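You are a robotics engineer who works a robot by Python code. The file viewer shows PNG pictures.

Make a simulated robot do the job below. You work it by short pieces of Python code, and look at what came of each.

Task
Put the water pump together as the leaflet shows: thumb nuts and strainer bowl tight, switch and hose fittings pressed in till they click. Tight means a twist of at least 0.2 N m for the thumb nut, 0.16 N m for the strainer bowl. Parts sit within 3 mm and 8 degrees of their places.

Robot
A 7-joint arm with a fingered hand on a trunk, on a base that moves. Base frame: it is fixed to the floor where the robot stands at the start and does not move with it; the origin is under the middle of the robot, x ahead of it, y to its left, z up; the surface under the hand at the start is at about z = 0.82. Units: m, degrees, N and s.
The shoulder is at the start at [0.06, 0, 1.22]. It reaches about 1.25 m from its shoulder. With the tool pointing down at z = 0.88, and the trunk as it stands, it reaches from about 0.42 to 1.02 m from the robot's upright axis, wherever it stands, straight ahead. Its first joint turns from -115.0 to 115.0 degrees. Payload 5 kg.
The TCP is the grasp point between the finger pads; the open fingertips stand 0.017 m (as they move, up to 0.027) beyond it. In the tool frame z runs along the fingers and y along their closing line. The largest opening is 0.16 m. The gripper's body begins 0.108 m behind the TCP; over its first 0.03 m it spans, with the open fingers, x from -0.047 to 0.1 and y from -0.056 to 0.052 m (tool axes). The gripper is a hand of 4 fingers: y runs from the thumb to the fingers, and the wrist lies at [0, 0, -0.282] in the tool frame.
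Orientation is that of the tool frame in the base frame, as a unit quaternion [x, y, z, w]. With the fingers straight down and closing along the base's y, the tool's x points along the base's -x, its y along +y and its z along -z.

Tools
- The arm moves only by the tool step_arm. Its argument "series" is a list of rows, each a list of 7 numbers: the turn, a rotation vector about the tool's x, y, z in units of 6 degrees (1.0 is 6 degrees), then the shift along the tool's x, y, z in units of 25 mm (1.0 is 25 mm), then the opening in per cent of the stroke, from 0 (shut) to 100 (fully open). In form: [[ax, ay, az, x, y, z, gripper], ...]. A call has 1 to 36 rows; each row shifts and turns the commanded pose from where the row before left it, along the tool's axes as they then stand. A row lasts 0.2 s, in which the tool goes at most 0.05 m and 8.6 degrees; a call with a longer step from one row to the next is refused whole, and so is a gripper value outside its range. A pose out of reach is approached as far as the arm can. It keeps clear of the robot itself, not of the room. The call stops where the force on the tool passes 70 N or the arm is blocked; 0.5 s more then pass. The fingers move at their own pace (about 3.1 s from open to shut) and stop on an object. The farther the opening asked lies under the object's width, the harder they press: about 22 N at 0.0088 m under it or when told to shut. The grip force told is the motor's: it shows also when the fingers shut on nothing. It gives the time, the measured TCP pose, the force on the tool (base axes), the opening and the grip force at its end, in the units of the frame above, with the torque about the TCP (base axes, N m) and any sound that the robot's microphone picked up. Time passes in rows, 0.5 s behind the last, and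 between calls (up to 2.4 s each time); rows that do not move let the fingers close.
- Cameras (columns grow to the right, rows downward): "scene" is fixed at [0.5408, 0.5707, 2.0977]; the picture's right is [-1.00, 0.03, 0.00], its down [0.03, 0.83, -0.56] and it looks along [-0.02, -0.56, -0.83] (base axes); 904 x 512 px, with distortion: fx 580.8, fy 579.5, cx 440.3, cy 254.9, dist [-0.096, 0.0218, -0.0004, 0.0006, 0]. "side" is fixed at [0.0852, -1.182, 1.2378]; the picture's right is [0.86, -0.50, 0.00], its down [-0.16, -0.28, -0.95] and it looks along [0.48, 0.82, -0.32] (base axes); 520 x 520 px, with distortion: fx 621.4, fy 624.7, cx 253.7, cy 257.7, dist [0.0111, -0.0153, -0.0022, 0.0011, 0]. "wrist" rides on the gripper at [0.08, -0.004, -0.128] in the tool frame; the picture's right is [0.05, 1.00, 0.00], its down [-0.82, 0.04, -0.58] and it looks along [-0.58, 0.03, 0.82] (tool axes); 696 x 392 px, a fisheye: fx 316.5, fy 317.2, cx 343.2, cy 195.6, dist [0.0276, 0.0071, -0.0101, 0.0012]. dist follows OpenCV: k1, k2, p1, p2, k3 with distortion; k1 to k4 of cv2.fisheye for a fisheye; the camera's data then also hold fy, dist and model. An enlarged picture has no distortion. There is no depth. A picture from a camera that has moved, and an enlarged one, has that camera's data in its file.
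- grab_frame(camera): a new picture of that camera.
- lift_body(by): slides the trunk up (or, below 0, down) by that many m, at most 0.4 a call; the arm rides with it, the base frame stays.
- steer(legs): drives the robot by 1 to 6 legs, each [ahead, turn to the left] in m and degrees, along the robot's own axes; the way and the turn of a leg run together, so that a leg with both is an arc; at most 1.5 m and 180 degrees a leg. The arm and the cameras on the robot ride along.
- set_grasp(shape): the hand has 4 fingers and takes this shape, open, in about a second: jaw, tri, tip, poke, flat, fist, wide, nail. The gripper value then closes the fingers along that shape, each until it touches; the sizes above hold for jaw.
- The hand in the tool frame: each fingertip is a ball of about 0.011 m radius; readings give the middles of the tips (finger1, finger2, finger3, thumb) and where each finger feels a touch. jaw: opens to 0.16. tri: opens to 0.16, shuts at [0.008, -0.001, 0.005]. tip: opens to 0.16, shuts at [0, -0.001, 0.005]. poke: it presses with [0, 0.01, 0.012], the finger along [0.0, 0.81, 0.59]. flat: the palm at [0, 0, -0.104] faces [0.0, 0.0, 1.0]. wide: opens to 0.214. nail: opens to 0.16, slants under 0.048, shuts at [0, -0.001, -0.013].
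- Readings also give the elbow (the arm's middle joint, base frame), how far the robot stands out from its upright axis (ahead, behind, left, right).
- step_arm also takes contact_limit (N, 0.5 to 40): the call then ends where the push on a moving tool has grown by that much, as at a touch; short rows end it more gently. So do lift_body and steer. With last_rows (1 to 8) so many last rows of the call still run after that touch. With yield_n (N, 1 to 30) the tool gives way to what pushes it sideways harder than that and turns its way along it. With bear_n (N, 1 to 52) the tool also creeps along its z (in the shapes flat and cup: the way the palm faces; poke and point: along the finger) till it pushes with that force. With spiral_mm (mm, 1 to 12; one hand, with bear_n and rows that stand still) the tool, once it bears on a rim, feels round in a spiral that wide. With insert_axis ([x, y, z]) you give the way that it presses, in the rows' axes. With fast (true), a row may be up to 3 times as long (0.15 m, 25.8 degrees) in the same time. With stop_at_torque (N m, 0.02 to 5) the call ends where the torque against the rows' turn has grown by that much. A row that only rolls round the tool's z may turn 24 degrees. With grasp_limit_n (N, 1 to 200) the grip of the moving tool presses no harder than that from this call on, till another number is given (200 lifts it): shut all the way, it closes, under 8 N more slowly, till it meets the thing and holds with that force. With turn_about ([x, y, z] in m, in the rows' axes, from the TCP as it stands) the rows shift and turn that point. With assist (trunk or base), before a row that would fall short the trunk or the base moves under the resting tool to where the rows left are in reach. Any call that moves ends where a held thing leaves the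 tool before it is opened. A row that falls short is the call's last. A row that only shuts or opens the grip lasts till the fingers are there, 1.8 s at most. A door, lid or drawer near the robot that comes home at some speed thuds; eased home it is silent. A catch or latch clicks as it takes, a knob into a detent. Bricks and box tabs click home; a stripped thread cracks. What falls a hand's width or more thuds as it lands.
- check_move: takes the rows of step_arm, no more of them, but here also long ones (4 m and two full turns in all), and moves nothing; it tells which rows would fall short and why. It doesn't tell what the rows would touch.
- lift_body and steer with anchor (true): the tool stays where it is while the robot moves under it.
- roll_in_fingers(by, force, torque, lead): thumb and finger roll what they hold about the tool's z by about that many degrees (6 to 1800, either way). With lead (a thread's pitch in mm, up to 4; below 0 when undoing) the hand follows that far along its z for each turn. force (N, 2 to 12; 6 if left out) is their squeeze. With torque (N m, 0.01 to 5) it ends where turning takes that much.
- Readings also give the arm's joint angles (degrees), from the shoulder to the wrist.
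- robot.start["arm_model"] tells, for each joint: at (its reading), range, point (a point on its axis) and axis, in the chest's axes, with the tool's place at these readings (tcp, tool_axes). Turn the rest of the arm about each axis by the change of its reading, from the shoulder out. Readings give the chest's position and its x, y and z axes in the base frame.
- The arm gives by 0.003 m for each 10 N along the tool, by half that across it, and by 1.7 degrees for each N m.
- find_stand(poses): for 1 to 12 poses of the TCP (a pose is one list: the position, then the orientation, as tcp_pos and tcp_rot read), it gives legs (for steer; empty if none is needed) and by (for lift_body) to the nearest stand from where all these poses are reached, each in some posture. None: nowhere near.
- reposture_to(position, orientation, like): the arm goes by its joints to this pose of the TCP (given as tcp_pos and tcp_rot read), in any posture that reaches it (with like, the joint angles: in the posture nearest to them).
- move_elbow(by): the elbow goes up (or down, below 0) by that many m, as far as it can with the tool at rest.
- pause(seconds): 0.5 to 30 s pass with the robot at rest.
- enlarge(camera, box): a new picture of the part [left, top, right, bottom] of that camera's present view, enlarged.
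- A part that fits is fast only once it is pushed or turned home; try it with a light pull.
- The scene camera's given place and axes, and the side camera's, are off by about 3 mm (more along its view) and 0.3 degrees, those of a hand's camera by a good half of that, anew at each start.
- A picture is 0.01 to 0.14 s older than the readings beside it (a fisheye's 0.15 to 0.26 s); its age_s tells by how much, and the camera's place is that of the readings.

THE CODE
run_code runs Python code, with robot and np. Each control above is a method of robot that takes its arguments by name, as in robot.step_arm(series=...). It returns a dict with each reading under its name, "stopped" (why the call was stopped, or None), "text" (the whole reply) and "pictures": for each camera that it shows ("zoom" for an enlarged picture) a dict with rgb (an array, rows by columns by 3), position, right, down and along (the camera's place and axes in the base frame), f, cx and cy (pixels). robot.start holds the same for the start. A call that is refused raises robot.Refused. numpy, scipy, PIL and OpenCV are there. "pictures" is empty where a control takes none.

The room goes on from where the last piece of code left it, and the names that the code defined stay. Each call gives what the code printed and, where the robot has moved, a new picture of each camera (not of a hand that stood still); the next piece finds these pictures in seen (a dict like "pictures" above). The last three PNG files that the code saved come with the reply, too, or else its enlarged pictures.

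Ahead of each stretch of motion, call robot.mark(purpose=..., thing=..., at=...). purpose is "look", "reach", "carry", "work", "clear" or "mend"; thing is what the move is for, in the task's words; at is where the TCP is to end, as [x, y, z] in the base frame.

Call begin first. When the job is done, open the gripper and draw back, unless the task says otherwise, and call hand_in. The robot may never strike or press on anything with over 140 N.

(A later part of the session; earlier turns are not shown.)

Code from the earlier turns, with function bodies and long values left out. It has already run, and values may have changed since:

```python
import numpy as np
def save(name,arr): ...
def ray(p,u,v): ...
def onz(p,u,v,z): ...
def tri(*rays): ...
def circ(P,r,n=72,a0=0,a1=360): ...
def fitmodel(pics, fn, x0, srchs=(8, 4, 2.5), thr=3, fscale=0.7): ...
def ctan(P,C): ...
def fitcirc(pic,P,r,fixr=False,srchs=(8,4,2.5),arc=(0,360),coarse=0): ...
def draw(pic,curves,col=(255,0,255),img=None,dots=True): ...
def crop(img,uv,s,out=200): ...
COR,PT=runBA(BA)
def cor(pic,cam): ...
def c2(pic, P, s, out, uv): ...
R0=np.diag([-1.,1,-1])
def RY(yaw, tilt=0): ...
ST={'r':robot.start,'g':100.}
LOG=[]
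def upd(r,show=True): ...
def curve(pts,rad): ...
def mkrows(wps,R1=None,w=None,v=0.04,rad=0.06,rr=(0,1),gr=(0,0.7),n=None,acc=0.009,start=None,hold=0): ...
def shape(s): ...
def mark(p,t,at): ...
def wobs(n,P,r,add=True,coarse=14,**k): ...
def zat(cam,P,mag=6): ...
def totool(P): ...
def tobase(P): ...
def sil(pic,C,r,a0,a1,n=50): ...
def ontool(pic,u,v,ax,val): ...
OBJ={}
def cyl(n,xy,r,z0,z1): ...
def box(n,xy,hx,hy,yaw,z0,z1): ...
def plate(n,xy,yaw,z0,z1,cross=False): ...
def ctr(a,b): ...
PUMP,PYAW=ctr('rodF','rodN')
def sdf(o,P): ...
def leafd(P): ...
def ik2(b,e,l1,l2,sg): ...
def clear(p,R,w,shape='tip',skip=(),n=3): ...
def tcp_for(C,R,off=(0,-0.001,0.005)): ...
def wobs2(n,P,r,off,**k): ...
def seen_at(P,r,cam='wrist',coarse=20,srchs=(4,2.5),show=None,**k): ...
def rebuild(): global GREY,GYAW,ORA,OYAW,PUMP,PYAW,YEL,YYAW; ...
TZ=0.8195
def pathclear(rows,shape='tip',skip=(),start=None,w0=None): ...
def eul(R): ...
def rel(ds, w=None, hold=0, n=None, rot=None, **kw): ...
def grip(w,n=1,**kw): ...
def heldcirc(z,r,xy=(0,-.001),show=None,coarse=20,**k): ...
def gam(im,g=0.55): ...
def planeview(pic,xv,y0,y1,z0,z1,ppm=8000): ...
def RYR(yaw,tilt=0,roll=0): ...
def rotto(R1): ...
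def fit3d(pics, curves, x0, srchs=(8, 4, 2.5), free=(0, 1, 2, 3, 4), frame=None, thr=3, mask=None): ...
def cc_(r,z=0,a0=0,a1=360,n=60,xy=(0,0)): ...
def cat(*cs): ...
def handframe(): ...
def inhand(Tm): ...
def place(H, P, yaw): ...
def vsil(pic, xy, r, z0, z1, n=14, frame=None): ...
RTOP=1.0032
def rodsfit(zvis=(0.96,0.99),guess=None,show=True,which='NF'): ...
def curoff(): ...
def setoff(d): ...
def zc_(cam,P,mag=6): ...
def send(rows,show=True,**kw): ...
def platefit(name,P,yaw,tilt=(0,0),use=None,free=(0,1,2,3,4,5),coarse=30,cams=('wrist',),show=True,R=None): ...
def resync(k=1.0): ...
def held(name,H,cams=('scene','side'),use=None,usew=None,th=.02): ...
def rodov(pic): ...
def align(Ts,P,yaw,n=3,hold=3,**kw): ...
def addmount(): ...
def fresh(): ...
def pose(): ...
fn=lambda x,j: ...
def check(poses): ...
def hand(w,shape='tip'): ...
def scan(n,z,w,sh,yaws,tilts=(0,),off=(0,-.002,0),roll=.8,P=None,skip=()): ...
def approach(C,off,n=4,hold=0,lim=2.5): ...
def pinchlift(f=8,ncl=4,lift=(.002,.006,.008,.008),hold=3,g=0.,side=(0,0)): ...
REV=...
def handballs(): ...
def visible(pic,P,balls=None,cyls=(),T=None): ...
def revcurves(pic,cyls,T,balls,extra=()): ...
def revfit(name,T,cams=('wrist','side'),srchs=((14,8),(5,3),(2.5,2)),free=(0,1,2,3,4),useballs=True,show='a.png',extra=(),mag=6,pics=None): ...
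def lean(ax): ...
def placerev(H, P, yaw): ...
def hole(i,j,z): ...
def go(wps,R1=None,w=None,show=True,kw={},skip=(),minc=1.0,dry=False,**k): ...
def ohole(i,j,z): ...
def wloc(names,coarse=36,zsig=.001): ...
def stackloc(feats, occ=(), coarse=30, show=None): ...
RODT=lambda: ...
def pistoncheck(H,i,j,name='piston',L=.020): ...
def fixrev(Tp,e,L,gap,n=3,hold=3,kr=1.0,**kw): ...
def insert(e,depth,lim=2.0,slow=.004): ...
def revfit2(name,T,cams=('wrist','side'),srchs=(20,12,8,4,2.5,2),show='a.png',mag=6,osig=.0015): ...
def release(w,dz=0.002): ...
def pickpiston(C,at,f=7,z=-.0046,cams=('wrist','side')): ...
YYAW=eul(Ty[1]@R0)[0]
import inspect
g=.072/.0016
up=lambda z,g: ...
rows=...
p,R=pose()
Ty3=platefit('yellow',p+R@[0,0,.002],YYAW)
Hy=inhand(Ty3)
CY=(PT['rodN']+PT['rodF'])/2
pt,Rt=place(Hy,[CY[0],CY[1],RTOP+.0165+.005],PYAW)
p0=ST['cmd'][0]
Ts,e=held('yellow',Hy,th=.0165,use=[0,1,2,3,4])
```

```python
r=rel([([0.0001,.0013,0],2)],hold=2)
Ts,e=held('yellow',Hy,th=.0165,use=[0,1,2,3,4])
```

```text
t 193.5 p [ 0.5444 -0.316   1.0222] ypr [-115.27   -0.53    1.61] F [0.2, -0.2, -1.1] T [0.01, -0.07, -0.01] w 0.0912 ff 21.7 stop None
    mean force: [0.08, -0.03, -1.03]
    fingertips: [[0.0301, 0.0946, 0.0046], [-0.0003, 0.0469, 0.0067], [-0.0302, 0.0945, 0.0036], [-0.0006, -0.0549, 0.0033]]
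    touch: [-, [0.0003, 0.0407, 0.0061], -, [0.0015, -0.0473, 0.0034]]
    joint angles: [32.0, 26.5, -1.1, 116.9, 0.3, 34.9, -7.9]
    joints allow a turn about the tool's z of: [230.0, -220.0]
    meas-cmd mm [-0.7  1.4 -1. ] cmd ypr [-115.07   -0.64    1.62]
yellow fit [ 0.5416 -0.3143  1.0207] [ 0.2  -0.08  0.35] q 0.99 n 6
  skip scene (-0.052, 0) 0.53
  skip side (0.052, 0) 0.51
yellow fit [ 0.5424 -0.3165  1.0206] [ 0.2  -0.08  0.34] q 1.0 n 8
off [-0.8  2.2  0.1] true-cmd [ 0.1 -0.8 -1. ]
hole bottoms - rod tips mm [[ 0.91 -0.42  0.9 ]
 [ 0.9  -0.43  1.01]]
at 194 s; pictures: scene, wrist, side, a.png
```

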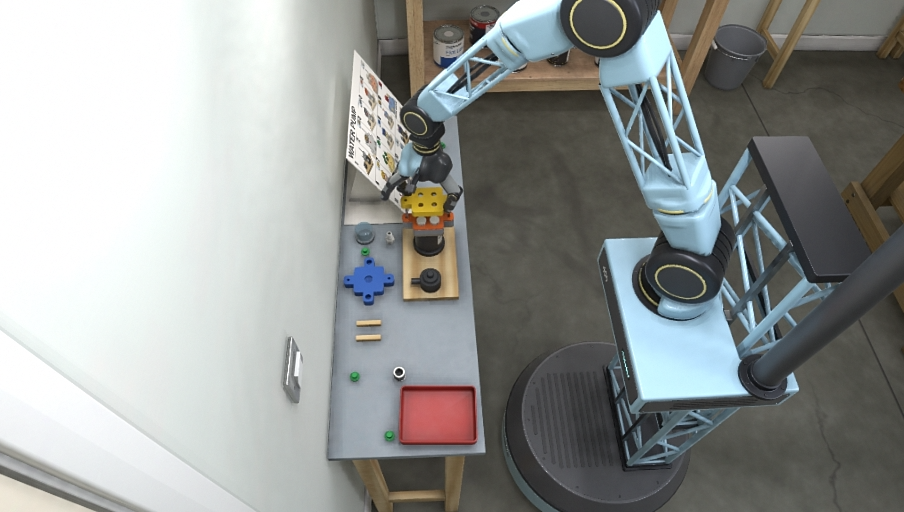

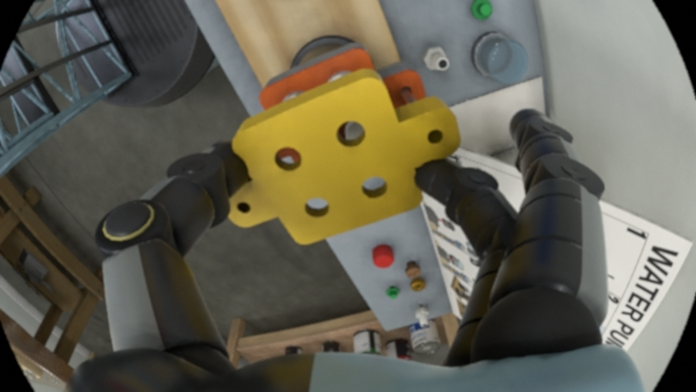

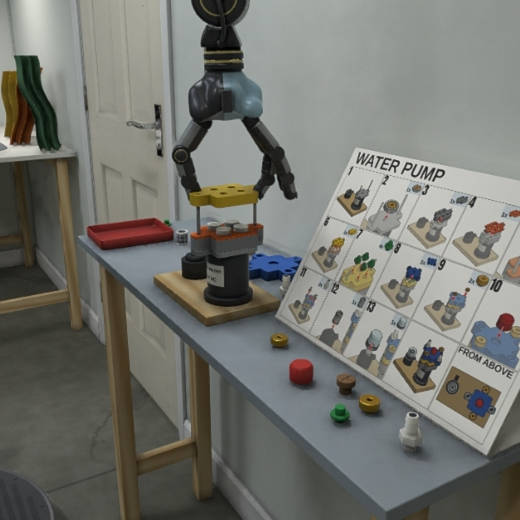

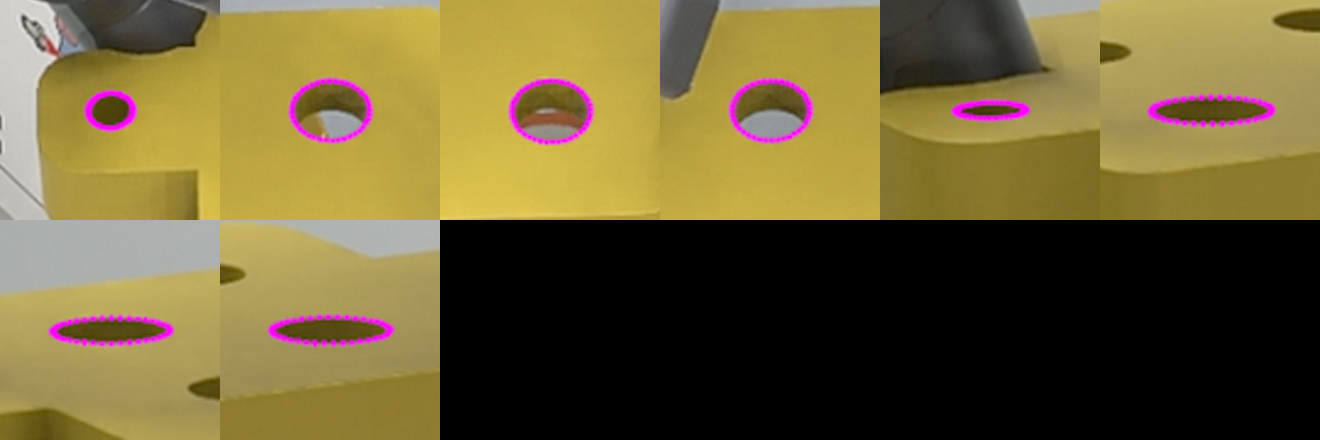

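```python
r=rel([([-.0007,.0002,0],2),([0,0,-.005],4),([0,0,-.041],9),([0,0,-.005],3)],contact_limit=4,hold=2)
p,R=pose(); Tw=platefit('yellow',p+R@Hy[0],0,R=R@Hy[1],coarse=20,use=[0,1,2,3]); print(inhand(Tw)[0],Hy[0])
```

```text
t 197.7 p [ 0.5454 -0.3157  0.9745] ypr [-114.74   -0.71    1.47] F [0.4, 0.3, 0.9] T [-0.03, 0.06, 0.08] w 0.0895 ff 22.2 stop stopped in row 19: the force on the tool changed by as much as was asked; the commanded pose now lies on the row's line, as far along as the tool got
    fingertips: [[0.0301, 0.0946, 0.0046], [-0.0005, 0.0413, 0.0069], [-0.0302, 0.0945, 0.0036], [-0.0001, -0.0527, 0.004]]
    touch: [-, [-0.0001, 0.0397, 0.0068], -, [0.0004, -0.0477, 0.004]]
    joint angles: [32.0, 31.1, -1.1, 117.5, 0.3, 29.8, -8.4]
    joints allow a turn about the tool's z of: [240.0, -220.0]
    stopped in row 19: the force on the tool changed by as much as was asked; the commanded pose now lies on the row's line, as far along as the tool got
    meas-cmd mm [1.  1.5 0. ] cmd ypr [-115.07   -0.64    1.62]
  skip wrist (-0.052, 0) 0.53
yellow fit [ 0.5418 -0.3136  0.9732] [-0.01  0.59 -0.65] q 0.86 n 3
[ 0.0004 -0.0042  0.0012] [ 0.0001 -0.0034  0.0015]
at 198 s; pictures: scene, wrist, side, a.png
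```

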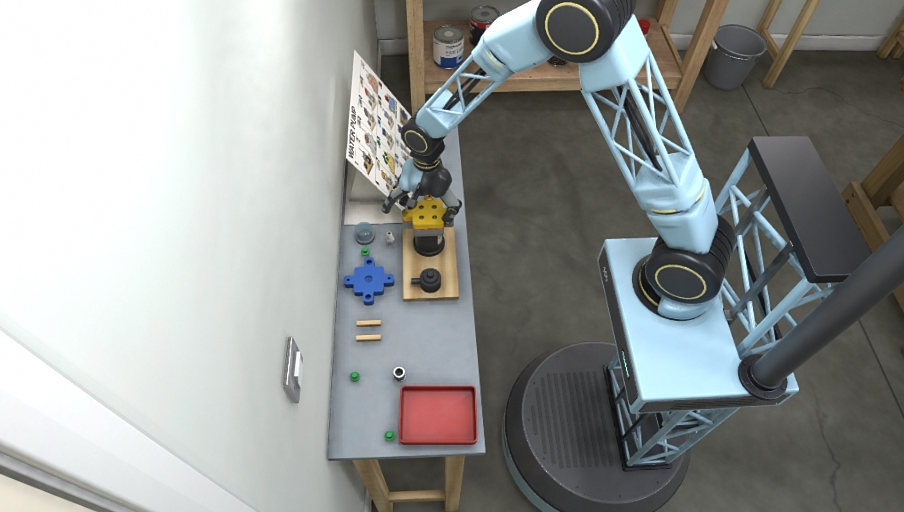

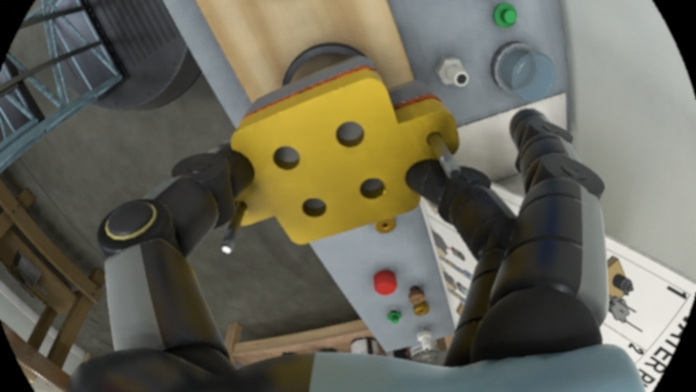

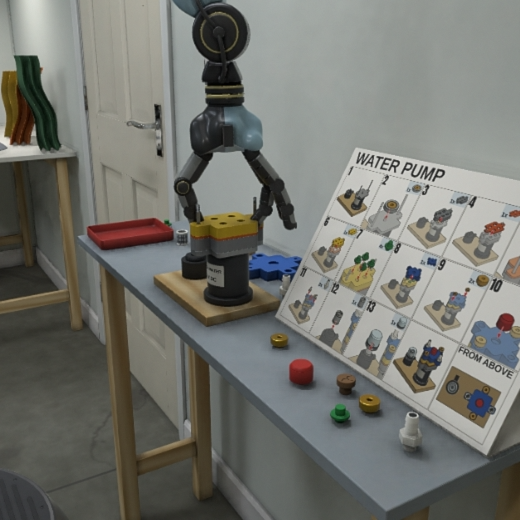

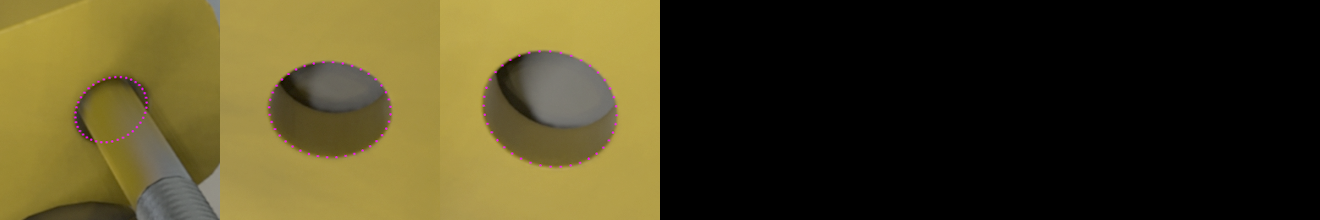

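```python
z=zc_('side',[PUMP[0],PUMP[1],.96],5); z2=zc_('scene',[PUMP[0],PUMP[1],.96],6)
Ts=platefit('yellow',[CY[0],CY[1],.972],0,cams=('scene','side'),use=[2,3,4,5],show=False)
save('a.png',gam(z['rgb'],.8)); save('b.png',gam(z2['rgb'],.8))
```

```text
yellow fit [ 0.5417 -0.3162  0.9721] [-0.01 -0.01 -0.53] q 1.0 n 8
at 198 s; pictures: a.png, b.png
```

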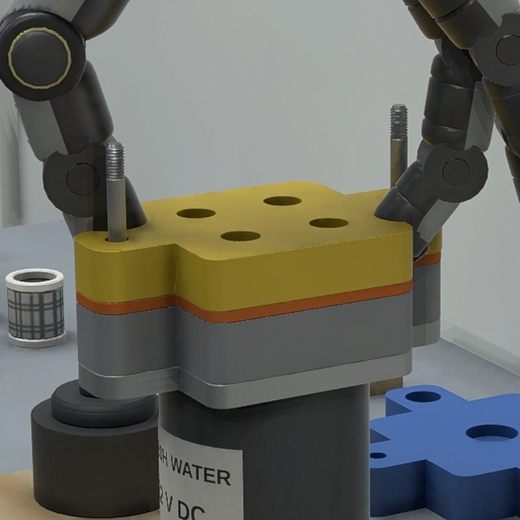

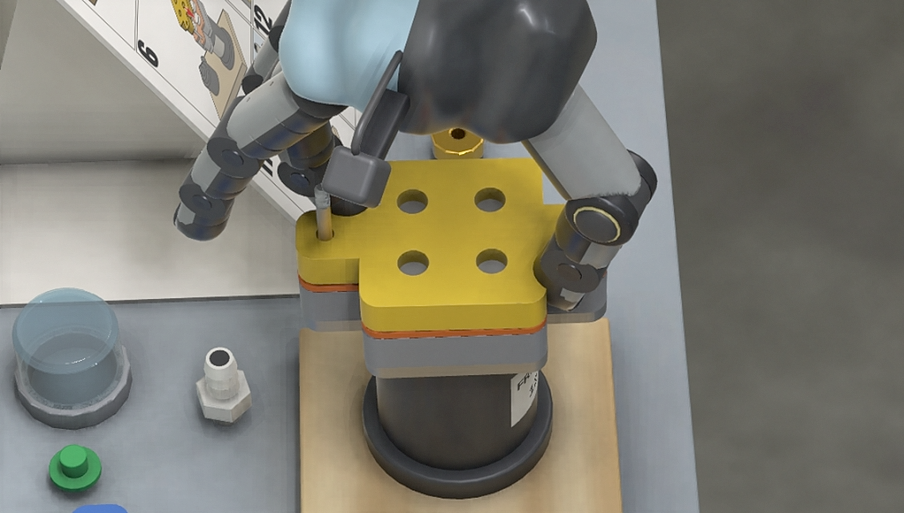

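```python
YM=Ts[0].copy(); YMY=-.53; FILLED=set(); plate('yellow',YM,YMY,.955,.9721)
for k in ('p1','p2','p3','p4'): OBJ[k]=[]
Tw=platefit('yellow',YM+[0,.002,.001],YMY,use=[2,3,4,5],free=(0,1,2),show=False); setoff(Tw[0]-YM); print(curoff())
zb=zc_('wrist',[.717,-.355,.845],5); zs=zc_('scene',[.717,-.355,.845],6)
save('a.png',gam(zb['rgb'],.8)); save('b.png',gam(zs['rgb'],.8))
print(REV['green'])
```

```text
yellow fit [ 0.5418 -0.3134  0.9736] [ 0.    0.   -0.53] q 0.99 n 4
[0.0002 0.0027 0.0015]
[(0.006, -0.009, 0), (0.0115, -0.012, -0.009), (0.006, -0.019, -0.012)]
at 198 s; pictures: a.png, b.png
```

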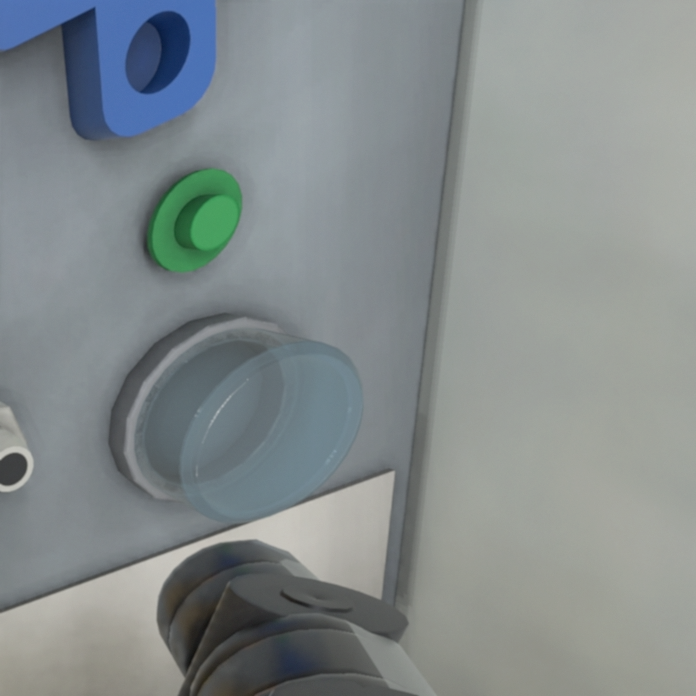

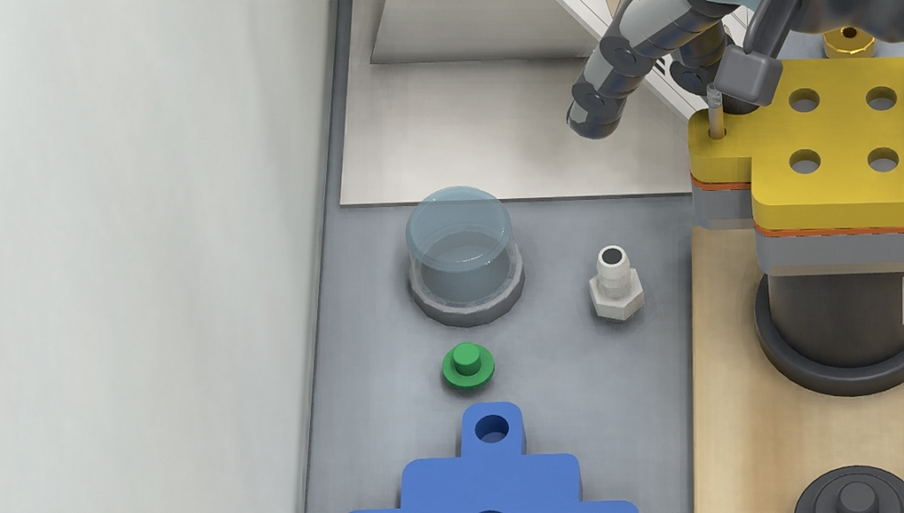

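```python
T1=tri([(zb,271,430),(zs,459,228)]) if False else None
def ray2(a,ua,b,ub):
    da=ray(a,*ua); db=ray(b,*ub); 
    da=da[1] if isinstance(da,tuple) else da; db=db[1] if isinstance(db,tuple) else db
    pa=np.array(a['position']); pb=np.array(b['position'])
    t=np.linalg.lstsq(np.stack([da,-db],1),pb-pa,rcond=None)[0]; A=pa+t[0]*da; B=pb+t[1]*db
    return (A+B)/2,np.linalg.norm(A-B)
C,err=ray2(zb,(271,430),zs,(459,228)); print(C,err)
def fn(x,j): C=np.array(x[:3]); Q=circ(C,x[3],72); return Q,ctan(Q,C)
x,q=fitmodel([zb,zs],fn,np.r_[C,.0225],(8,4,2.5),thr=1.5); print(x,q)
ims=[draw(pic,[fn(x,0)[0],circ([x[0],x[1],.8295],.026,60),circ([x[0],x[1],.8195],.026,60)]) for pic in (zb,zs)]
save('a.png',np.hstack([crop(ims[0],(240,420),340,600),crop(ims[1],(463,255),200,600)]))
```

```text
[ 0.7127 -0.353   0.862 ] 0.000943725011403088
[ 0.7141 -0.3562  0.8581  0.0236] 0.9444444444444444
at 198 s; pictures: a.png
```

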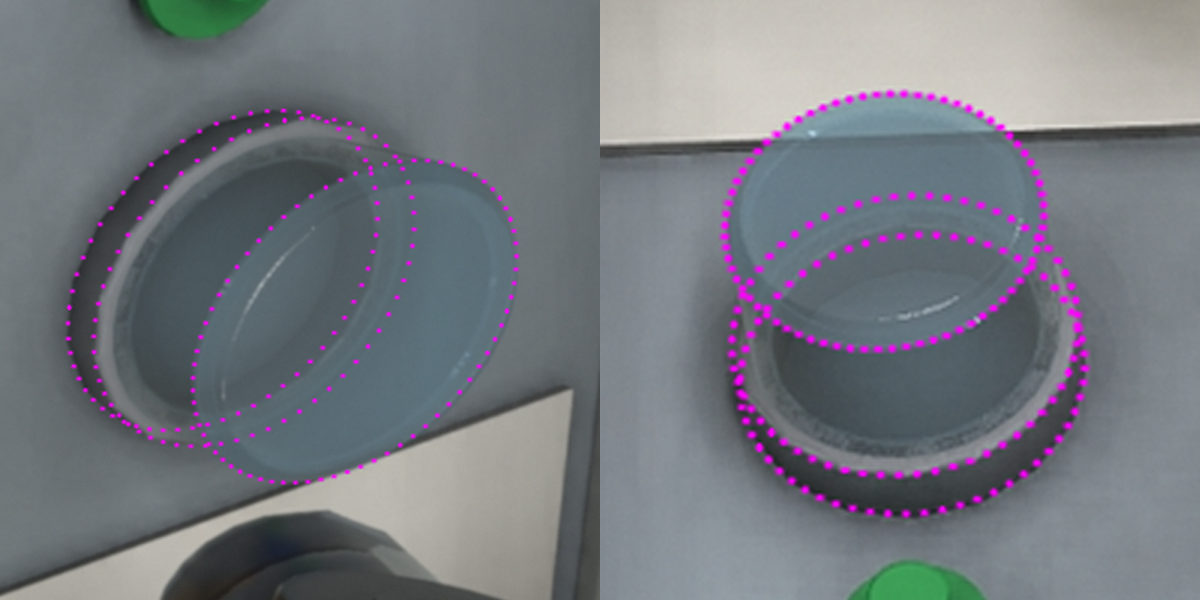

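```python
PT['bowl']=np.array([.7141,-.3562,.860]); OBJ['bowl']=[]; cyl('bowl',PT['bowl'],.0236,TZ,.861); cyl('bowl',PT['bowl'],.0265,TZ,.8295)
for n in ('g1','g2','g3','g4'): 
    C,rr,q=fitcirc(zc_('scene',PT[n]),PT[n],.006,fixr=True,coarse=6,srchs=(3,2)); print(n,C,q)
C,rr,q=fitcirc(zc_('wrist',PT['g1']),PT['g1'],.006,fixr=True,coarse=10,srchs=(3,2)); print('g1 wrist',C,q)
OFFG=(0.0003,-.0035,-.0046)
def best(n,w,sh,off,yaws,tilts,rolls,top=8,P=None,skip=()):
    P=PT[n] if P is None else P; out=[]
    for y in yaws:
        for t in tilts:
            for ro in rolls:
                R=RYR(y,t,ro); p=tcp_for(P,R,off); c=clear(p,R,w,sh,skip=[n]+list(skip),n=2); Hh=hand(w,sh); zt=((Hh[:,:3]@R.T+p)[:,2]-Hh[:,3]).min()-TZ
                out.append((min(c[0][0],zt*1000),y,t,ro,c,round(zt*1000,1)))
    out.sort(key=lambda x:-x[0]); 
    for o in out[:top]: print(n,o[1:])
best('g1',.014,'nail+',OFFG,range(-180,101,10),(0,),(0,))
best('g1',.014,'nail+',OFFG,range(-180,101,10),(-8,0,8),(-8,0,8),top=12)
```

```text
g1 [ 0.7108 -0.3025  0.8386] 0.8611111111111112
g2 [0.723  0.0493 0.8385] 0.6666666666666666
g3 [0.6408 0.1916 0.8385] 0.9722222222222222
g4 [ 0.4927 -0.6877  0.8385] 0.3888888888888889
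g1 wrist [ 0.7107 -0.303   0.8386] 0.7638888888888888
g1 (60, 0, 0, [(-10.0, 'base'), (-7.9, 'blue')], np.float64(-1.0))
g1 (70, 0, 0, [(-12.4, 'base'), (-11.3, 'wall')], np.float64(-1.0))
g1 (100, 0, 0, [(-13.3, 'wall'), (-12.0, 'base')], np.float64(-1.0))
g1 (80, 0, 0, [(-13.4, 'wall'), (-11.8, 'base')], np.float64(-1.0))
g1 (90, 0, 0, [(-13.6, 'wall'), (-10.0, 'base')], np.float64(-1.0))
g1 (50, 0, 0, [(-18.7, 'blue'), (-10.0, 'base')], np.float64(-1.0))
g1 (-20, 0, 0, [(-20.5, 'blue'), (-18.3, 'bowl')], np.float64(-1.0))
g1 (30, 0, 0, [(-20.5, 'blue'), (-15.9, 'bowl')], np.float64(-1.0))
g1 (60, 0, 0, [(-10.0, 'base'), (-7.9, 'blue')], np.float64(-1.0))
g1 (40, 8, 8, [(-11.4, 'bowl'), (-2.9, 'leaflet')], np.float64(8.8))
g1 (60, -8, 0, [(-12.2, 'wall'), (-10.3, 'base')], np.float64(-5.1))
g1 (50, 8, 8, [(-12.3, 'leaflet'), (-4.0, 'bowl')], np.float64(8.8))
g1 (70, 0, 0, [(-12.4, 'base'), (-11.3, 'wall')], np.float64(-1.0))
g1 (100, 0, 0, [(-13.3, 'wall'), (-12.0, 'base')], np.float64(-1.0))
g1 (80, 0, 0, [(-13.4, 'wall'), (-11.8, 'base')], np.float64(-1.0))
g1 (70, -8, 0, [(-13.6, 'wall'), (-12.7, 'base')], np.float64(-5.1))
g1 (90, 0, 0, [(-13.6, 'wall'), (-10.0, 'base')], np.float64(-1.0))
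g1 (-160, -8, 8, [(-14.1, 'bowl'), (-13.6, 'wall')], np.float64(8.7))
g1 (60, 8, 0, [(-14.1, 'base'), (-12.0, 'leaflet')], np.float64(-5.0))
g1 (90, -8, 0, [(-14.2, 'base'), (-13.6, 'wall')], np.float64(-5.1))
at 198 s; pictures: 882_zoom.png, 883_zoom.png, 884_zoom.png
```

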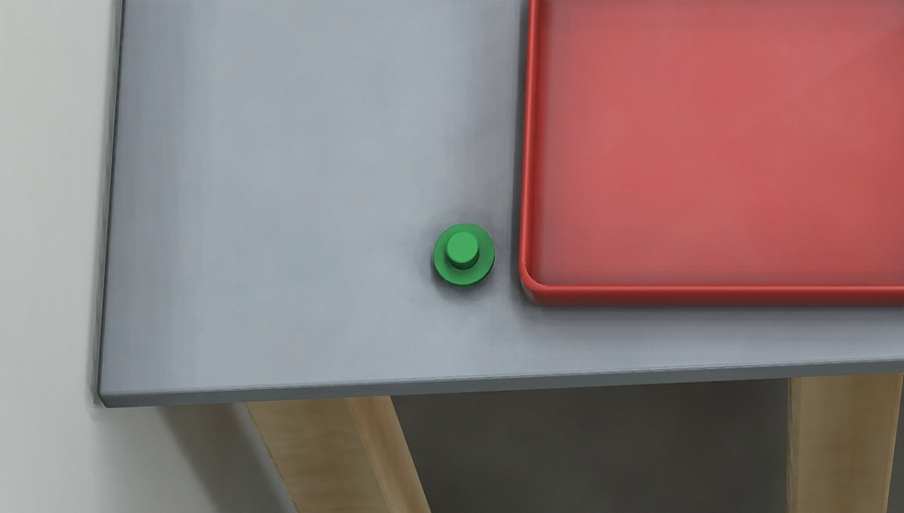

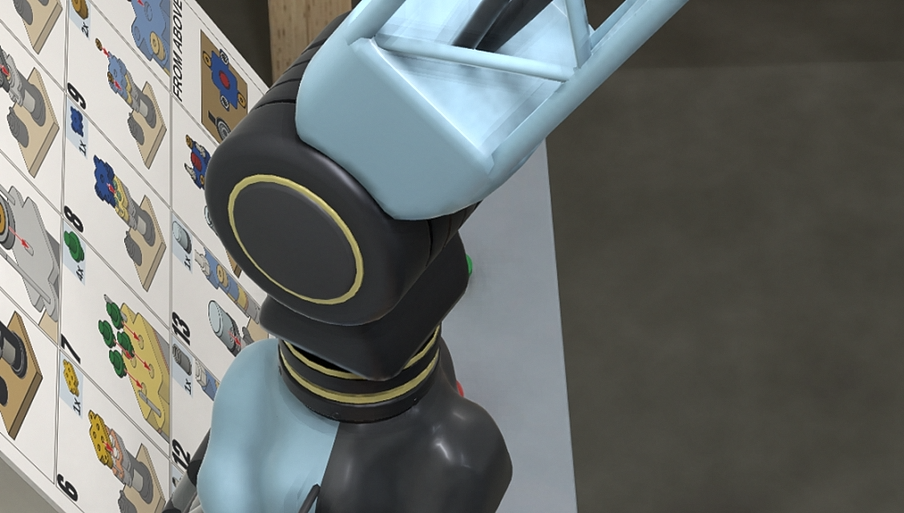

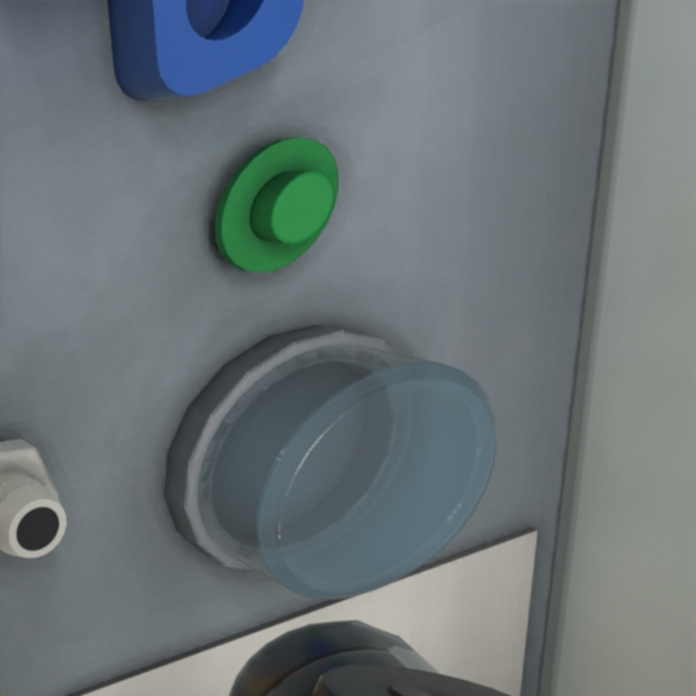

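```python
for l in LOG:
    if 'fingertips' in l and l.get('fingertips') is not None:
        f=np.array(l['fingertips'])
        print(round(l['clock'],1),l.get('shape'),'w',l['grip_width'],'ff',l['finger_force'],'out',f[0][1:],f[2][1:],'f2',f[1][1:],'th',f[3][1:],'touch',[None if t is None else np.round(np.array(t)*1000,1).tolist() for t in (l.get('touch') or [])] if l.get('touch') else '')
print(OBJ['base'],OBJ['motor'],OBJ['flange'],OBJ['strainer'])
```

```text
0.0954 0.0037] f2 [0.0486 0.0062] th [-0.0548  0.0037] touch [None, [1.1, 42.2, 6.0], None, [-0.9, -47.8, 3.4]]
62.0 nail w 0.0919 ff 21.8 out [0.0941 0.0058] [0.0954 0.0037] f2 [0.0486 0.0062] th [-0.0548  0.0037] touch [None, [1.4, 42.1, 6.1], None, [-1.3, -47.6, 4.7]]
63.5 nail w 0.1109 ff 0.0 out [ 0.1227 -0.0132] [ 0.1246 -0.0135] f2 [0.064  0.0067] th [-0.072   0.0044] touch 
65.2 nail w 0.1075 ff 0.1 out [ 0.1248 -0.0159] [ 0.1229 -0.013 ] f2 [0.064  0.0067] th [-0.0657  0.0037] touch 
66.1 tip w 0.16 ff 0.1 out [ 0.1248 -0.0159] [ 0.1229 -0.013 ] f2 [0.0906 0.0065] th [-0.0901  0.0049] touch 
70.6 tip w 0.0074 ff 0.1 out [ 0.1248 -0.0159] [ 0.12   -0.0101] f2 [0.014  0.0065] th [-0.0167  0.0039] touch 
72.1 tip w 0.0088 ff 0.1 out [ 0.1248 -0.0159] [ 0.1213 -0.0119] f2 [0.014  0.0065] th [-0.0167  0.0039] touch [None, None, None, [7.9, -22.2, 14.5]]
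76.6 tip w 0.0091 ff 0.1 out [ 0.1248 -0.0159] [ 0.1249 -0.0145] f2 [0.014  0.0065] th [-0.0167  0.0039] touch [None, [5.7, 15.7, 16.0], None, None]
78.5 tip w 0.0092 ff 0.0 out [ 0.1248 -0.0159] [ 0.1249 -0.0145] f2 [0.0157 0.0064] th [-0.0167  0.0039] touch 
79.4 nail w 0.1601 ff 0.0 out [ 0.1248 -0.0159] [ 0.1249 -0.0145] f2 [0.0898 0.0068] th [-0.0876  0.0069] touch 
84.3 nail w 0.0369 ff 0.1 out [ 0.1248 -0.0159] [ 0.1231 -0.0126] f2 [ 0.0288 -0.0105] th [-0.0315 -0.0142] touch 
86.3 nail w 0.0369 ff 0.1 out [ 0.1248 -0.0159] [ 0.1231 -0.0126] f2 [ 0.0288 -0.0105] th [-0.0315 -0.0142] touch 
88.4 nail w 0.0169 ff 5.1 out [ 0.1123 -0.0047] [ 0.1181 -0.0087] f2 [ 0.017  -0.0119] th [-0.0246 -0.0142] touch [None, [-3.2, 9.8, -4.4], [-30.2, 117.4, 0.3], [2.6, -16.3, -3.8]]
90.1 nail w 0.0145 ff 11.7 out [ 0.1067 -0.0011] [0.0967 0.0046] f2 [ 0.017  -0.0112] th [-0.0232 -0.0133] touch [None, [-1.3, 10.1, -2.2], None, [3.0, -16.3, -0.8]]
94.4 nail w 0.0143 ff 12.0 out [0.1021 0.0018] [0.095  0.0043] f2 [ 0.017  -0.0112] th [-0.0232 -0.0133] touch [None, [0.4, 9.7, -1.6], None, [2.2, -15.9, -0.4]]
95.7 nail w 0.0143 ff 11.5 out [0.1021 0.0018] [0.095  0.0043] f2 [ 0.017  -0.0112] th [-0.0232 -0.0133] touch [None, [0.1, 9.7, -2.2], None, [1.6, -15.8, -1.3]]
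97.3 nail w 0.0143 ff 11.8 out [0.1021 0.0018] [0.095  0.0043] f2 [ 0.017  -0.0112] th [-0.0232 -0.0133] touch [None, [-0.1, 10.1, -2.0], None, [2.2, -16.1, -0.7]]
100.2 nail w 0.0142 ff 12.2 out [0.1021 0.0018] [0.095  0.0043] f2 [ 0.017  -0.0112] th [-0.0232 -0.0133] touch [None, [1.0, 10.5, -1.9], None, [0.5, -16.6, -1.3]]
101.9 nail w 0.0359 ff 0.0 out [ 0.1241 -0.0141] [ 0.1241 -0.0144] f2 [ 0.028  -0.0115] th [-0.032  -0.0144] touch 
106.3 nail w 0.0359 ff 0.1 out [ 0.1253 -0.0159] [ 0.1249 -0.0151] f2 [ 0.028  -0.0115] th [-0.032  -0.0144] touch 
107.7 nail w 0.0359 ff 0.0 out [ 0.1253 -0.0159] [ 0.1249 -0.0151] f2 [ 0.028  -0.0115] th [-0.032  -0.0144] touch 
111.5 nail w 0.0139 ff 7.9 out [0.0946 0.0047] [0.0948 0.0047] f2 [ 0.0155 -0.0121] th [-0.0226 -0.0125] touch [None, [2.5, 8.9, -3.9], None, [0.3, -13.3, -1.8]]
116.0 nail w 0.0139 ff 8.4 out [0.0946 0.0047] [0.0949 0.0045] f2 [ 0.0155 -0.0121] th [-0.0226 -0.0125] touch [None, [1.7, 9.0, -3.7], None, [0.3, -14.5, -2.3]]
117.1 nail w 0.0139 ff 8.6 out [0.0946 0.0047] [0.0949 0.0045] f2 [ 0.0155 -0.0121] th [-0.0226 -0.0125] touch [None, [1.8, 8.8, -4.0], None, [0.5, -14.2, -2.0]]
119.3 nail w 0.0116 ff 8.2 out [0.0946 0.0047] [0.0949 0.0045] f2 [ 0.0154 -0.0114] th [-0.021  -0.0137] touch [None, [1.1, 7.5, -2.1], None, [-0.2, -15.8, -1.1]]
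121.0 nail w 0.0316 ff 0.0 out [ 0.1239 -0.0138] [ 0.1236 -0.0146] f2 [ 0.0259 -0.0122] th [-0.0298 -0.0141] touch 
125.2 nail w 0.0337 ff 0.1 out [ 0.1239 -0.0152] [ 0.1246 -0.0146] f2 [ 0.0277 -0.0123] th [-0.0294 -0.0139] touch 
126.5 nail w 0.0337 ff 0.1 out [ 0.1239 -0.0152] [ 0.1246 -0.0146] f2 [ 0.0277 -0.0123] th [-0.0294 -0.0139] touch 
130.2 nail w 0.0147 ff 6.9 out [0.0978 0.0034] [0.0957 0.0038] f2 [ 0.0173 -0.0124] th [-0.0222 -0.0149] touch [None, [-2.9, 9.7, -1.8], None, [-0.4, -14.5, -1.7]]
135.1 nail w 0.0146 ff 6.8 out [0.0978 0.0034] [0.0957 0.0038] f2 [ 0.0173 -0.0124] th [-0.0222 -0.0149] touch [None, [-3.5, 9.4, -1.6], None, [0.0, -13.9, -2.0]]
136.4 nail w 0.0146 ff 6.8 out [0.0978 0.0034] [0.0957 0.0038] f2 [ 0.0173 -0.0124] th [-0.0222 -0.0149] touch [None, [-4.1, 9.8, -2.3], None, [0.8, -14.9, -1.9]]
138.9 nail w 0.0 ff 0.0 out [ 0.1239 -0.0137] [ 0.1244 -0.0137] f2 [ 0.0074 -0.0109] th [-0.0143 -0.0138] touch [None, [-0.1, 5.2, -5.1], None, [0.3, -10.0, -4.0]]
143.6 nail w 0.0321 ff 0.1 out [ 0.1255 -0.0149] [ 0.1228 -0.0123] f2 [ 0.0278 -0.0116] th [-0.0299 -0.0138] touch 
145.0 nail w 0.0321 ff 0.1 out [ 0.1255 -0.0149] [ 0.1228 -0.0123] f2 [ 0.0278 -0.0116] th [-0.0299 -0.0138] touch 
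148.7 nail w 0.0143 ff 7.2 out [0.0956 0.0055] [0.0933 0.0049] f2 [ 0.0171 -0.0118] th [-0.0217 -0.0139] touch [None, [0.3, 10.1, -2.9], None, [-1.7, -13.3, -1.5]]
153.8 nail w 0.0144 ff 6.9 out [0.0956 0.0055] [0.0933 0.0049] f2 [ 0.0171 -0.0118] th [-0.0217 -0.0139] touch [None, [-1.6, 9.9, -1.7], None, [-2.0, -12.6, -1.4]]
154.9 nail w 0.0144 ff 6.2 out [0.0956 0.0055] [0.0933 0.0049] f2 [ 0.0171 -0.0118] th [-0.0217 -0.0139] touch [None, [-1.5, 9.5, -1.6], None, [-1.9, -13.0, -1.5]]
157.3 nail w 0.0143 ff 7.2 out [0.0956 0.0055] [0.0933 0.0049] f2 [ 0.0171 -0.0118] th [-0.0217 -0.0139] touch [None, [-2.4, 9.9, -1.8], None, [-0.5, -13.0, -1.7]]
159.2 nail w 0.0345 ff 0.0 out [ 0.1241 -0.0137] [ 0.1242 -0.0138] f2 [ 0.0288 -0.0117] th [-0.0283 -0.015 ] touch [None, [-3.7, 22.0, -1.3], None, None]
163.3 nail w 0.032 ff 0.1 out [ 0.123  -0.0133] [ 0.1235 -0.0154] f2 [ 0.0273 -0.0107] th [-0.029  -0.0137] touch 
164.7 nail w 0.032 ff 0.0 out [ 0.123  -0.0133] [ 0.1235 -0.0154] f2 [ 0.0273 -0.0107] th [-0.029  -0.0137] touch 
168.3 nail w 0.0144 ff 7.3 out [0.1024 0.0022] [0.0954 0.0037] f2 [ 0.016  -0.0107] th [-0.0229 -0.014 ] touch [None, [2.0, 9.1, -3.0], None, [-1.5, -15.8, -2.3]]
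172.8 nail w 0.0144 ff 6.9 out [0.1024 0.0022] [0.0954 0.0037] f2 [ 0.016  -0.0107] th [-0.0229 -0.014 ] touch [None, [1.4, 8.2, -1.9], None, [-1.0, -14.6, -2.1]]
174.5 nail w 0.012 ff 6.9 out [0.1024 0.0022] [0.0954 0.0037] f2 [ 0.015  -0.0108] th [-0.0229 -0.014 ] touch [None, [-1.5, 7.8, -0.6], None, [-0.2, -15.3, -1.8]]
176.0 nail w 0.0001 ff 0.1 out [ 0.1193 -0.0092] [ 0.1246 -0.0143] f2 [ 0.0068 -0.0114] th [-0.0145 -0.0135] touch 
181.5 nail w 0.1017 ff 0.1 out [ 0.1255 -0.0154] [ 0.1246 -0.0143] f2 [0.0629 0.0062] th [-0.0642  0.0034] touch 
183.9 nail w 0.1042 ff 0.0 out [ 0.1255 -0.0154] [ 0.1246 -0.0143] f2 [0.0629 0.0062] th [-0.0648  0.0041] touch [None, None, None, [-0.6, -73.3, 16.7]]
187.3 nail w 0.0911 ff 21.6 out [0.0946 0.0046] [0.0945 0.0036] f2 [0.0469 0.0067] th [-0.0549  0.0033] touch [None, [-0.4, 41.0, 6.4], None, [1.7, -48.0, 3.8]]
191.2 nail w 0.0912 ff 22.1 out [0.0946 0.0046] [0.0945 0.0036] f2 [0.0469 0.0067] th [-0.0549  0.0033] touch [None, [0.6, 41.0, 6.6], None, [1.1, -48.1, 3.7]]
192.6 nail w 0.0912 ff 22.1 out [0.0946 0.0046] [0.0945 0.0036] f2 [0.0469 0.0067] th [-0.0549  0.0033] touch [None, [-0.2, 40.4, 5.4], None, [1.5, -48.0, 3.5]]
193.5 nail w 0.0912 ff 21.7 out [0.0946 0.0046] [0.0945 0.0036] f2 [0.0469 0.0067] th [-0.0549  0.0033] touch [None, [0.3, 40.7, 6.1], None, [1.5, -47.3, 3.4]]
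197.7 nail w 0.0895 ff 22.2 out [0.0946 0.0046] [0.0945 0.0036] f2 [0.0413 0.0069] th [-0.0527  0.004 ] touch [None, [-0.1, 39.7, 6.8], None, [0.4, -47.7, 4.0]]
[('b', array([ 0.541, -0.264]), 0.068, 0.111, np.float64(0.0), 0.8195, 0.8355)] [('c', array([ 0.5404, -0.317 ]), 0.037, 0.8192, 0.925)] [('b', array([ 0.5404, -0.317 ]), 0.038, 0.038, np.float64(0.005173484978086042), 0.925, 0.9314), ('b', array([ 0.5404, -0.317 ]), 0.064, 0.013, np.float64(0.005173484978086042), 0.925, 0.9314)] [('c', array([ 0.5392, -0.1925]), 0.0267, 0.8192, 0.869), ('c', array([ 0.5392, -0.1925]), 0.019, 0.8192, 0.879), ('c', array([ 0.5392, -0.1925]), 0.009, 0.8192, 0.889), ('b', array([ 0.575 , -0.1925]), 0.013, 0.008, np.float64(0.0), 0.845, 0.861)]
at 198 s; pictures: none, as the robot has not moved
```

```python
from functools import lru_cache
_H={}
def handc(w,sh):
    k=(round(w,4),sh)
    if k not in _H: _H[k]=hand(w,sh)
    return _H[k]
def clr(p,R,w,sh,skip=(),n=3,table=True):
    H=handc(w,sh);P=H[:,:3]@R.T+p;r=H[:,3]
    out=[(float(min((sdf(o,P)-r).min() for o in v)),k) for k,v in OBJ.items() if k not in skip and v and (v[0][0]!='c' or np.linalg.norm(v[0][1]-p[:2])<.3)]+[(float((leafd(P)-r).min()),'leaflet')]
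    if table: out.append((float((P[:,2]-r).min()-TZ),'table'))
    return [(round(d*1000,1),k) for d,k in sorted(out)[:n]]
def best(n,w,sh,off,yaws,tilts,rolls,top=6,P=None,skip=(),pen=0.0):
    P=PT[n] if P is None else P; out=[]
    for y in yaws:
        for t in tilts:
            for ro in rolls:
                R=RYR(y,t,ro); c=clr(tcp_for(P,R,off),R,w,sh,skip=[n]+list(skip)); out.append((c[0][0]-pen*np.hypot(t,ro),y,t,ro,c))
    out.sort(key=lambda x:-x[0])
    for o in out[:top]: print(n,sh,o[1:])
import time; t0=time.time()
print('bowl gone'); best('g1',.012,'nail+',OFFG,range(-30,71,5),(-4,0,4,8,12),(2,6,10,13,16),skip=['bowl'])
print('bowl gone, splayed'); best('g1',.012,'nail',OFFG,range(-30,71,5),(-4,0,4,8,12),(0,2,4,6,10),skip=['bowl'])
print('all there, splayed'); best('g1',.012,'nail',OFFG,range(30,71,3),(-8,-4,0,4,8,12),(-2,0,2,4,6))
print('blue gone'); best('g1',.012,'nail+',OFFG,range(30,71,3),(-8,-4,0,4,8,12),(0,2,4,6),skip=['blue'])
print(time.time()-t0)
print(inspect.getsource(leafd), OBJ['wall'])
```

```text
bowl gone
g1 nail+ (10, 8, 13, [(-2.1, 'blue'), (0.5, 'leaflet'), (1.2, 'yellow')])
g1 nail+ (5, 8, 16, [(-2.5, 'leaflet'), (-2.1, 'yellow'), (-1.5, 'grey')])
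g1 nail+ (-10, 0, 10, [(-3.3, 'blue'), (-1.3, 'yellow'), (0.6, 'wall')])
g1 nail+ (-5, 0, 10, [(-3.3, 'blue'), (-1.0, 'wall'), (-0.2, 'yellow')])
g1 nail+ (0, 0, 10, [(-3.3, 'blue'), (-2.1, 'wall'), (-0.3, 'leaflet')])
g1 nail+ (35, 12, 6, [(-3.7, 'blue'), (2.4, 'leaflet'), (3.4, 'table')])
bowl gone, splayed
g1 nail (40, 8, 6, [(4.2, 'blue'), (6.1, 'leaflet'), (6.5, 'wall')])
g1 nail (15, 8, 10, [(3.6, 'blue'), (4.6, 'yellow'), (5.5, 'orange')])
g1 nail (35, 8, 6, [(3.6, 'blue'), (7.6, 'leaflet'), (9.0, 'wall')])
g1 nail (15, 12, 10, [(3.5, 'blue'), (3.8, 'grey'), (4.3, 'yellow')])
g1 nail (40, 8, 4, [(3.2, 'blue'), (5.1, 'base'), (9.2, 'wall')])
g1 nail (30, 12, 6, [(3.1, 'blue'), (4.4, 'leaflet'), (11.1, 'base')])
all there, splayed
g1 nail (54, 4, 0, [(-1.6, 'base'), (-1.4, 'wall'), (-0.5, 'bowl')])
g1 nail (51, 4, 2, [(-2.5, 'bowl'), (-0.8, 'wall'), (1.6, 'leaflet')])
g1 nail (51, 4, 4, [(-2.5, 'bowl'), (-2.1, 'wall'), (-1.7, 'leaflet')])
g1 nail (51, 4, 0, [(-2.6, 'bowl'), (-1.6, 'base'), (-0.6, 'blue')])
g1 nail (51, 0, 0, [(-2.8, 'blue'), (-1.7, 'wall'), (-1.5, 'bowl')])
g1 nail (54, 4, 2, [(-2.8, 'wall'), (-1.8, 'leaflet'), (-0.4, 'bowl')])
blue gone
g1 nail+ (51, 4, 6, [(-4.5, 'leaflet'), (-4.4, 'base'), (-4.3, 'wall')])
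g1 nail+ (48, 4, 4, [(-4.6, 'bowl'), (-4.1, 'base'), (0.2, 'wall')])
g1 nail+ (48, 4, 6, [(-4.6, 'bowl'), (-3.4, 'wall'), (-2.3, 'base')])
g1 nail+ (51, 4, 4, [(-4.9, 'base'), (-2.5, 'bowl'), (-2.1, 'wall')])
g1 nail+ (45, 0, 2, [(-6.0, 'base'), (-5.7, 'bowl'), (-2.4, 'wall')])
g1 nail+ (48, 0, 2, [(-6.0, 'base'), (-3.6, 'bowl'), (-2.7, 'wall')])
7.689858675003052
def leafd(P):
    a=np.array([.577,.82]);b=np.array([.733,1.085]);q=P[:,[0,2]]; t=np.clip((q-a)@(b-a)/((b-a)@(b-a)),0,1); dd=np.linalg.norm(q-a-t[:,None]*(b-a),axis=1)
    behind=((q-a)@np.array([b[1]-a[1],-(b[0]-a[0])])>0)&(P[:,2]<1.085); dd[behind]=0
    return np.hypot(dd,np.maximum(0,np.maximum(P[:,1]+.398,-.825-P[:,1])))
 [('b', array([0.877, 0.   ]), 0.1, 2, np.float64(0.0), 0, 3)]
at 198 s; pictures: none, as the robot has not moved
```

```python
print('prop foot',onz(zs,372,63,.8215),onz(zs,585,57,.8215),'plate corner',onz(zs,341,205,.8215),onz(zs,688,194,.8215),'wall line',onz(zs,318,330,TZ),onz(zs,315,330,TZ),onz(zb,432,350,TZ),onz(zb,440,350,TZ))
def leafd(P):
    a=np.array([.577,.82]);b=np.array([.733,1.085]);q=P[:,[0,2]]; t=np.clip((q-a)@(b-a)/((b-a)@(b-a)),0,1); dd=np.linalg.norm(q-a-t[:,None]*(b-a),axis=1)
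    behind=((q-a)@np.array([b[1]-a[1],-(b[0]-a[0])])>0)&(P[:,2]<1.085); d2=dd.copy(); d2[behind]=0; dd=np.where(behind,np.maximum(dd-.003,0),dd)
    return np.minimum(np.hypot(dd,np.maximum(0,np.maximum(P[:,1]+.398,-.825-P[:,1]))),np.hypot(d2,np.maximum(0,np.maximum(P[:,1]+.475,-.825-P[:,1]))))
OFFB=(0,-.001,.005)
print('bowl now'); best('bowl',.054,'tip+',OFFB,range(-60,101,10),(-20,-10,0,10,20),(-16,-8,0,8),P=[.7141,-.3562,.854],top=4)
best('bowl',.054,'jaw',OFFB,range(-120,101,10),(-20,-10,0,10,20),(-24,-16,-8,0,8,16),P=[.7141,-.3562,.852],top=4)
best('bowl',.054,'nail+',(0,-.0035,-.0046),range(-60,101,10),(-20,-10,0,10,20),(-16,-8,0,8),P=[.7141,-.3562,.860],top=4)
for n in('g2','g3','g4'): best(n,.012,'nail+',OFFG,range(-180,101,10),(0,4,8,12),(2,),top=5,pen=.05)
```

```text
prop foot [ 0.7634 -0.4828  0.8215] [ 0.6627 -0.4828  0.8215] plate corner [ 0.7733 -0.399   0.8215] [ 0.6138 -0.3996  0.8215] wall line [ 0.7799 -0.3305  0.8195] [ 0.7813 -0.3306  0.8195] [ 0.7823 -0.3663  0.8195] [ 0.7846 -0.3672  0.8195]
bowl now
bowl tip+ (40, 0, 0, [(-3.0, 'wall'), (-1.8, 'leaflet'), (7.1, 'blue')])
bowl tip+ (10, 0, -8, [(-4.0, 'blue'), (-2.2, 'wall'), (0.4, 'leaflet')])
bowl tip+ (50, 0, -8, [(-6.0, 'leaflet'), (-2.0, 'wall'), (-0.5, 'base')])
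bowl tip+ (10, 10, -8, [(-6.2, 'blue'), (-5.8, 'leaflet'), (3.3, 'g1')])
bowl jaw (20, 10, -16, [(3.2, 'leaflet'), (3.3, 'fitB'), (3.6, 'g1')])
bowl jaw (20, 0, -16, [(2.6, 'g1'), (4.7, 'fitB'), (8.8, 'wall')])
bowl jaw (-80, 20, 16, [(0.0, 'fitB'), (4.6, 'wall'), (5.9, 'yellow')])
bowl jaw (10, 0, -16, [(-0.9, 'g1'), (1.1, 'wall'), (6.2, 'yellow')])
bowl nail+ (40, 0, 0, [(-2.7, 'wall'), (-1.4, 'leaflet'), (5.2, 'blue')])
bowl nail+ (50, 0, -8, [(-4.7, 'wall'), (-4.6, 'leaflet'), (-4.4, 'base')])
bowl nail+ (-10, 0, 0, [(-6.7, 'leaflet'), (-6.2, 'wall'), (0.9, 'blue')])
bowl nail+ (40, 0, -8, [(-6.9, 'blue'), (-5.5, 'leaflet'), (0.8, 'base')])
g2 nail+ (0, 8, 2, [(-1.7, 'table'), (3.8, 'wall'), (34.9, 'g3')])
g2 nail+ (10, 8, 2, [(-1.7, 'table'), (2.8, 'wall'), (20.8, 'g3')])
g2 nail+ (20, 8, 2, [(-1.7, 'table'), (3.1, 'wall'), (18.7, 'g3')])
g2 nail+ (30, 8, 2, [(-1.7, 'table'), (3.9, 'wall'), (4.6, 'tray')])
g2 nail+ (30, 4, 2, [(-3.5, 'wall'), (0.3, 'table'), (5.4, 'tray')])
g3 nail+ (0, 0, 2, [(2.4, 'table'), (6.8, 'tray'), (23.0, 'trayfloor')])
g3 nail+ (10, 0, 2, [(2.4, 'table'), (8.2, 'tray'), (22.8, 'trayfloor')])
g3 nail+ (20, 0, 2, [(2.4, 'table'), (3.9, 'tray'), (20.7, 'trayfloor')])
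g3 nail+ (-10, 0, 2, [(0.7, 'tray'), (2.4, 'table'), (19.6, 'trayfloor')])
g3 nail+ (-160, 4, 2, [(0.3, 'table'), (0.7, 'tray'), (15.7, 'screen')])
g4 nail+ (-160, 0, 2, [(2.4, 'table'), (4.2, 'fitA'), (13.1, 'leaflet')])
g4 nail+ (30, 0, 2, [(2.4, 'table'), (8.1, 'red'), (13.1, 'fitA')])
g4 nail+ (40, 0, 2, [(2.4, 'table'), (13.7, 'nut2'), (17.2, 'fitA')])
g4 nail+ (50, 0, 2, [(2.4, 'table'), (9.2, 'nut2'), (24.4, 'fitA')])
g4 nail+ (60, 0, 2, [(2.4, 'table'), (6.0, 'nut2'), (33.3, 'fitA')])
at 198 s; pictures: none, as the robot has not moved
```

```python
a=zc_('scene',[.77,.187,1.19],6); b=zc_('side',[.77,.187,1.19],6); c=zc_('wrist',[.775,-.32,.82],6)
save('a.png',gam(a['rgb'],1.0)); save('b.png',gam(b['rgb'],1.0)); save('c.png',gam(c['rgb'],1.0))
```

```text
at 198 s; pictures: a.png, b.png, c.png
```

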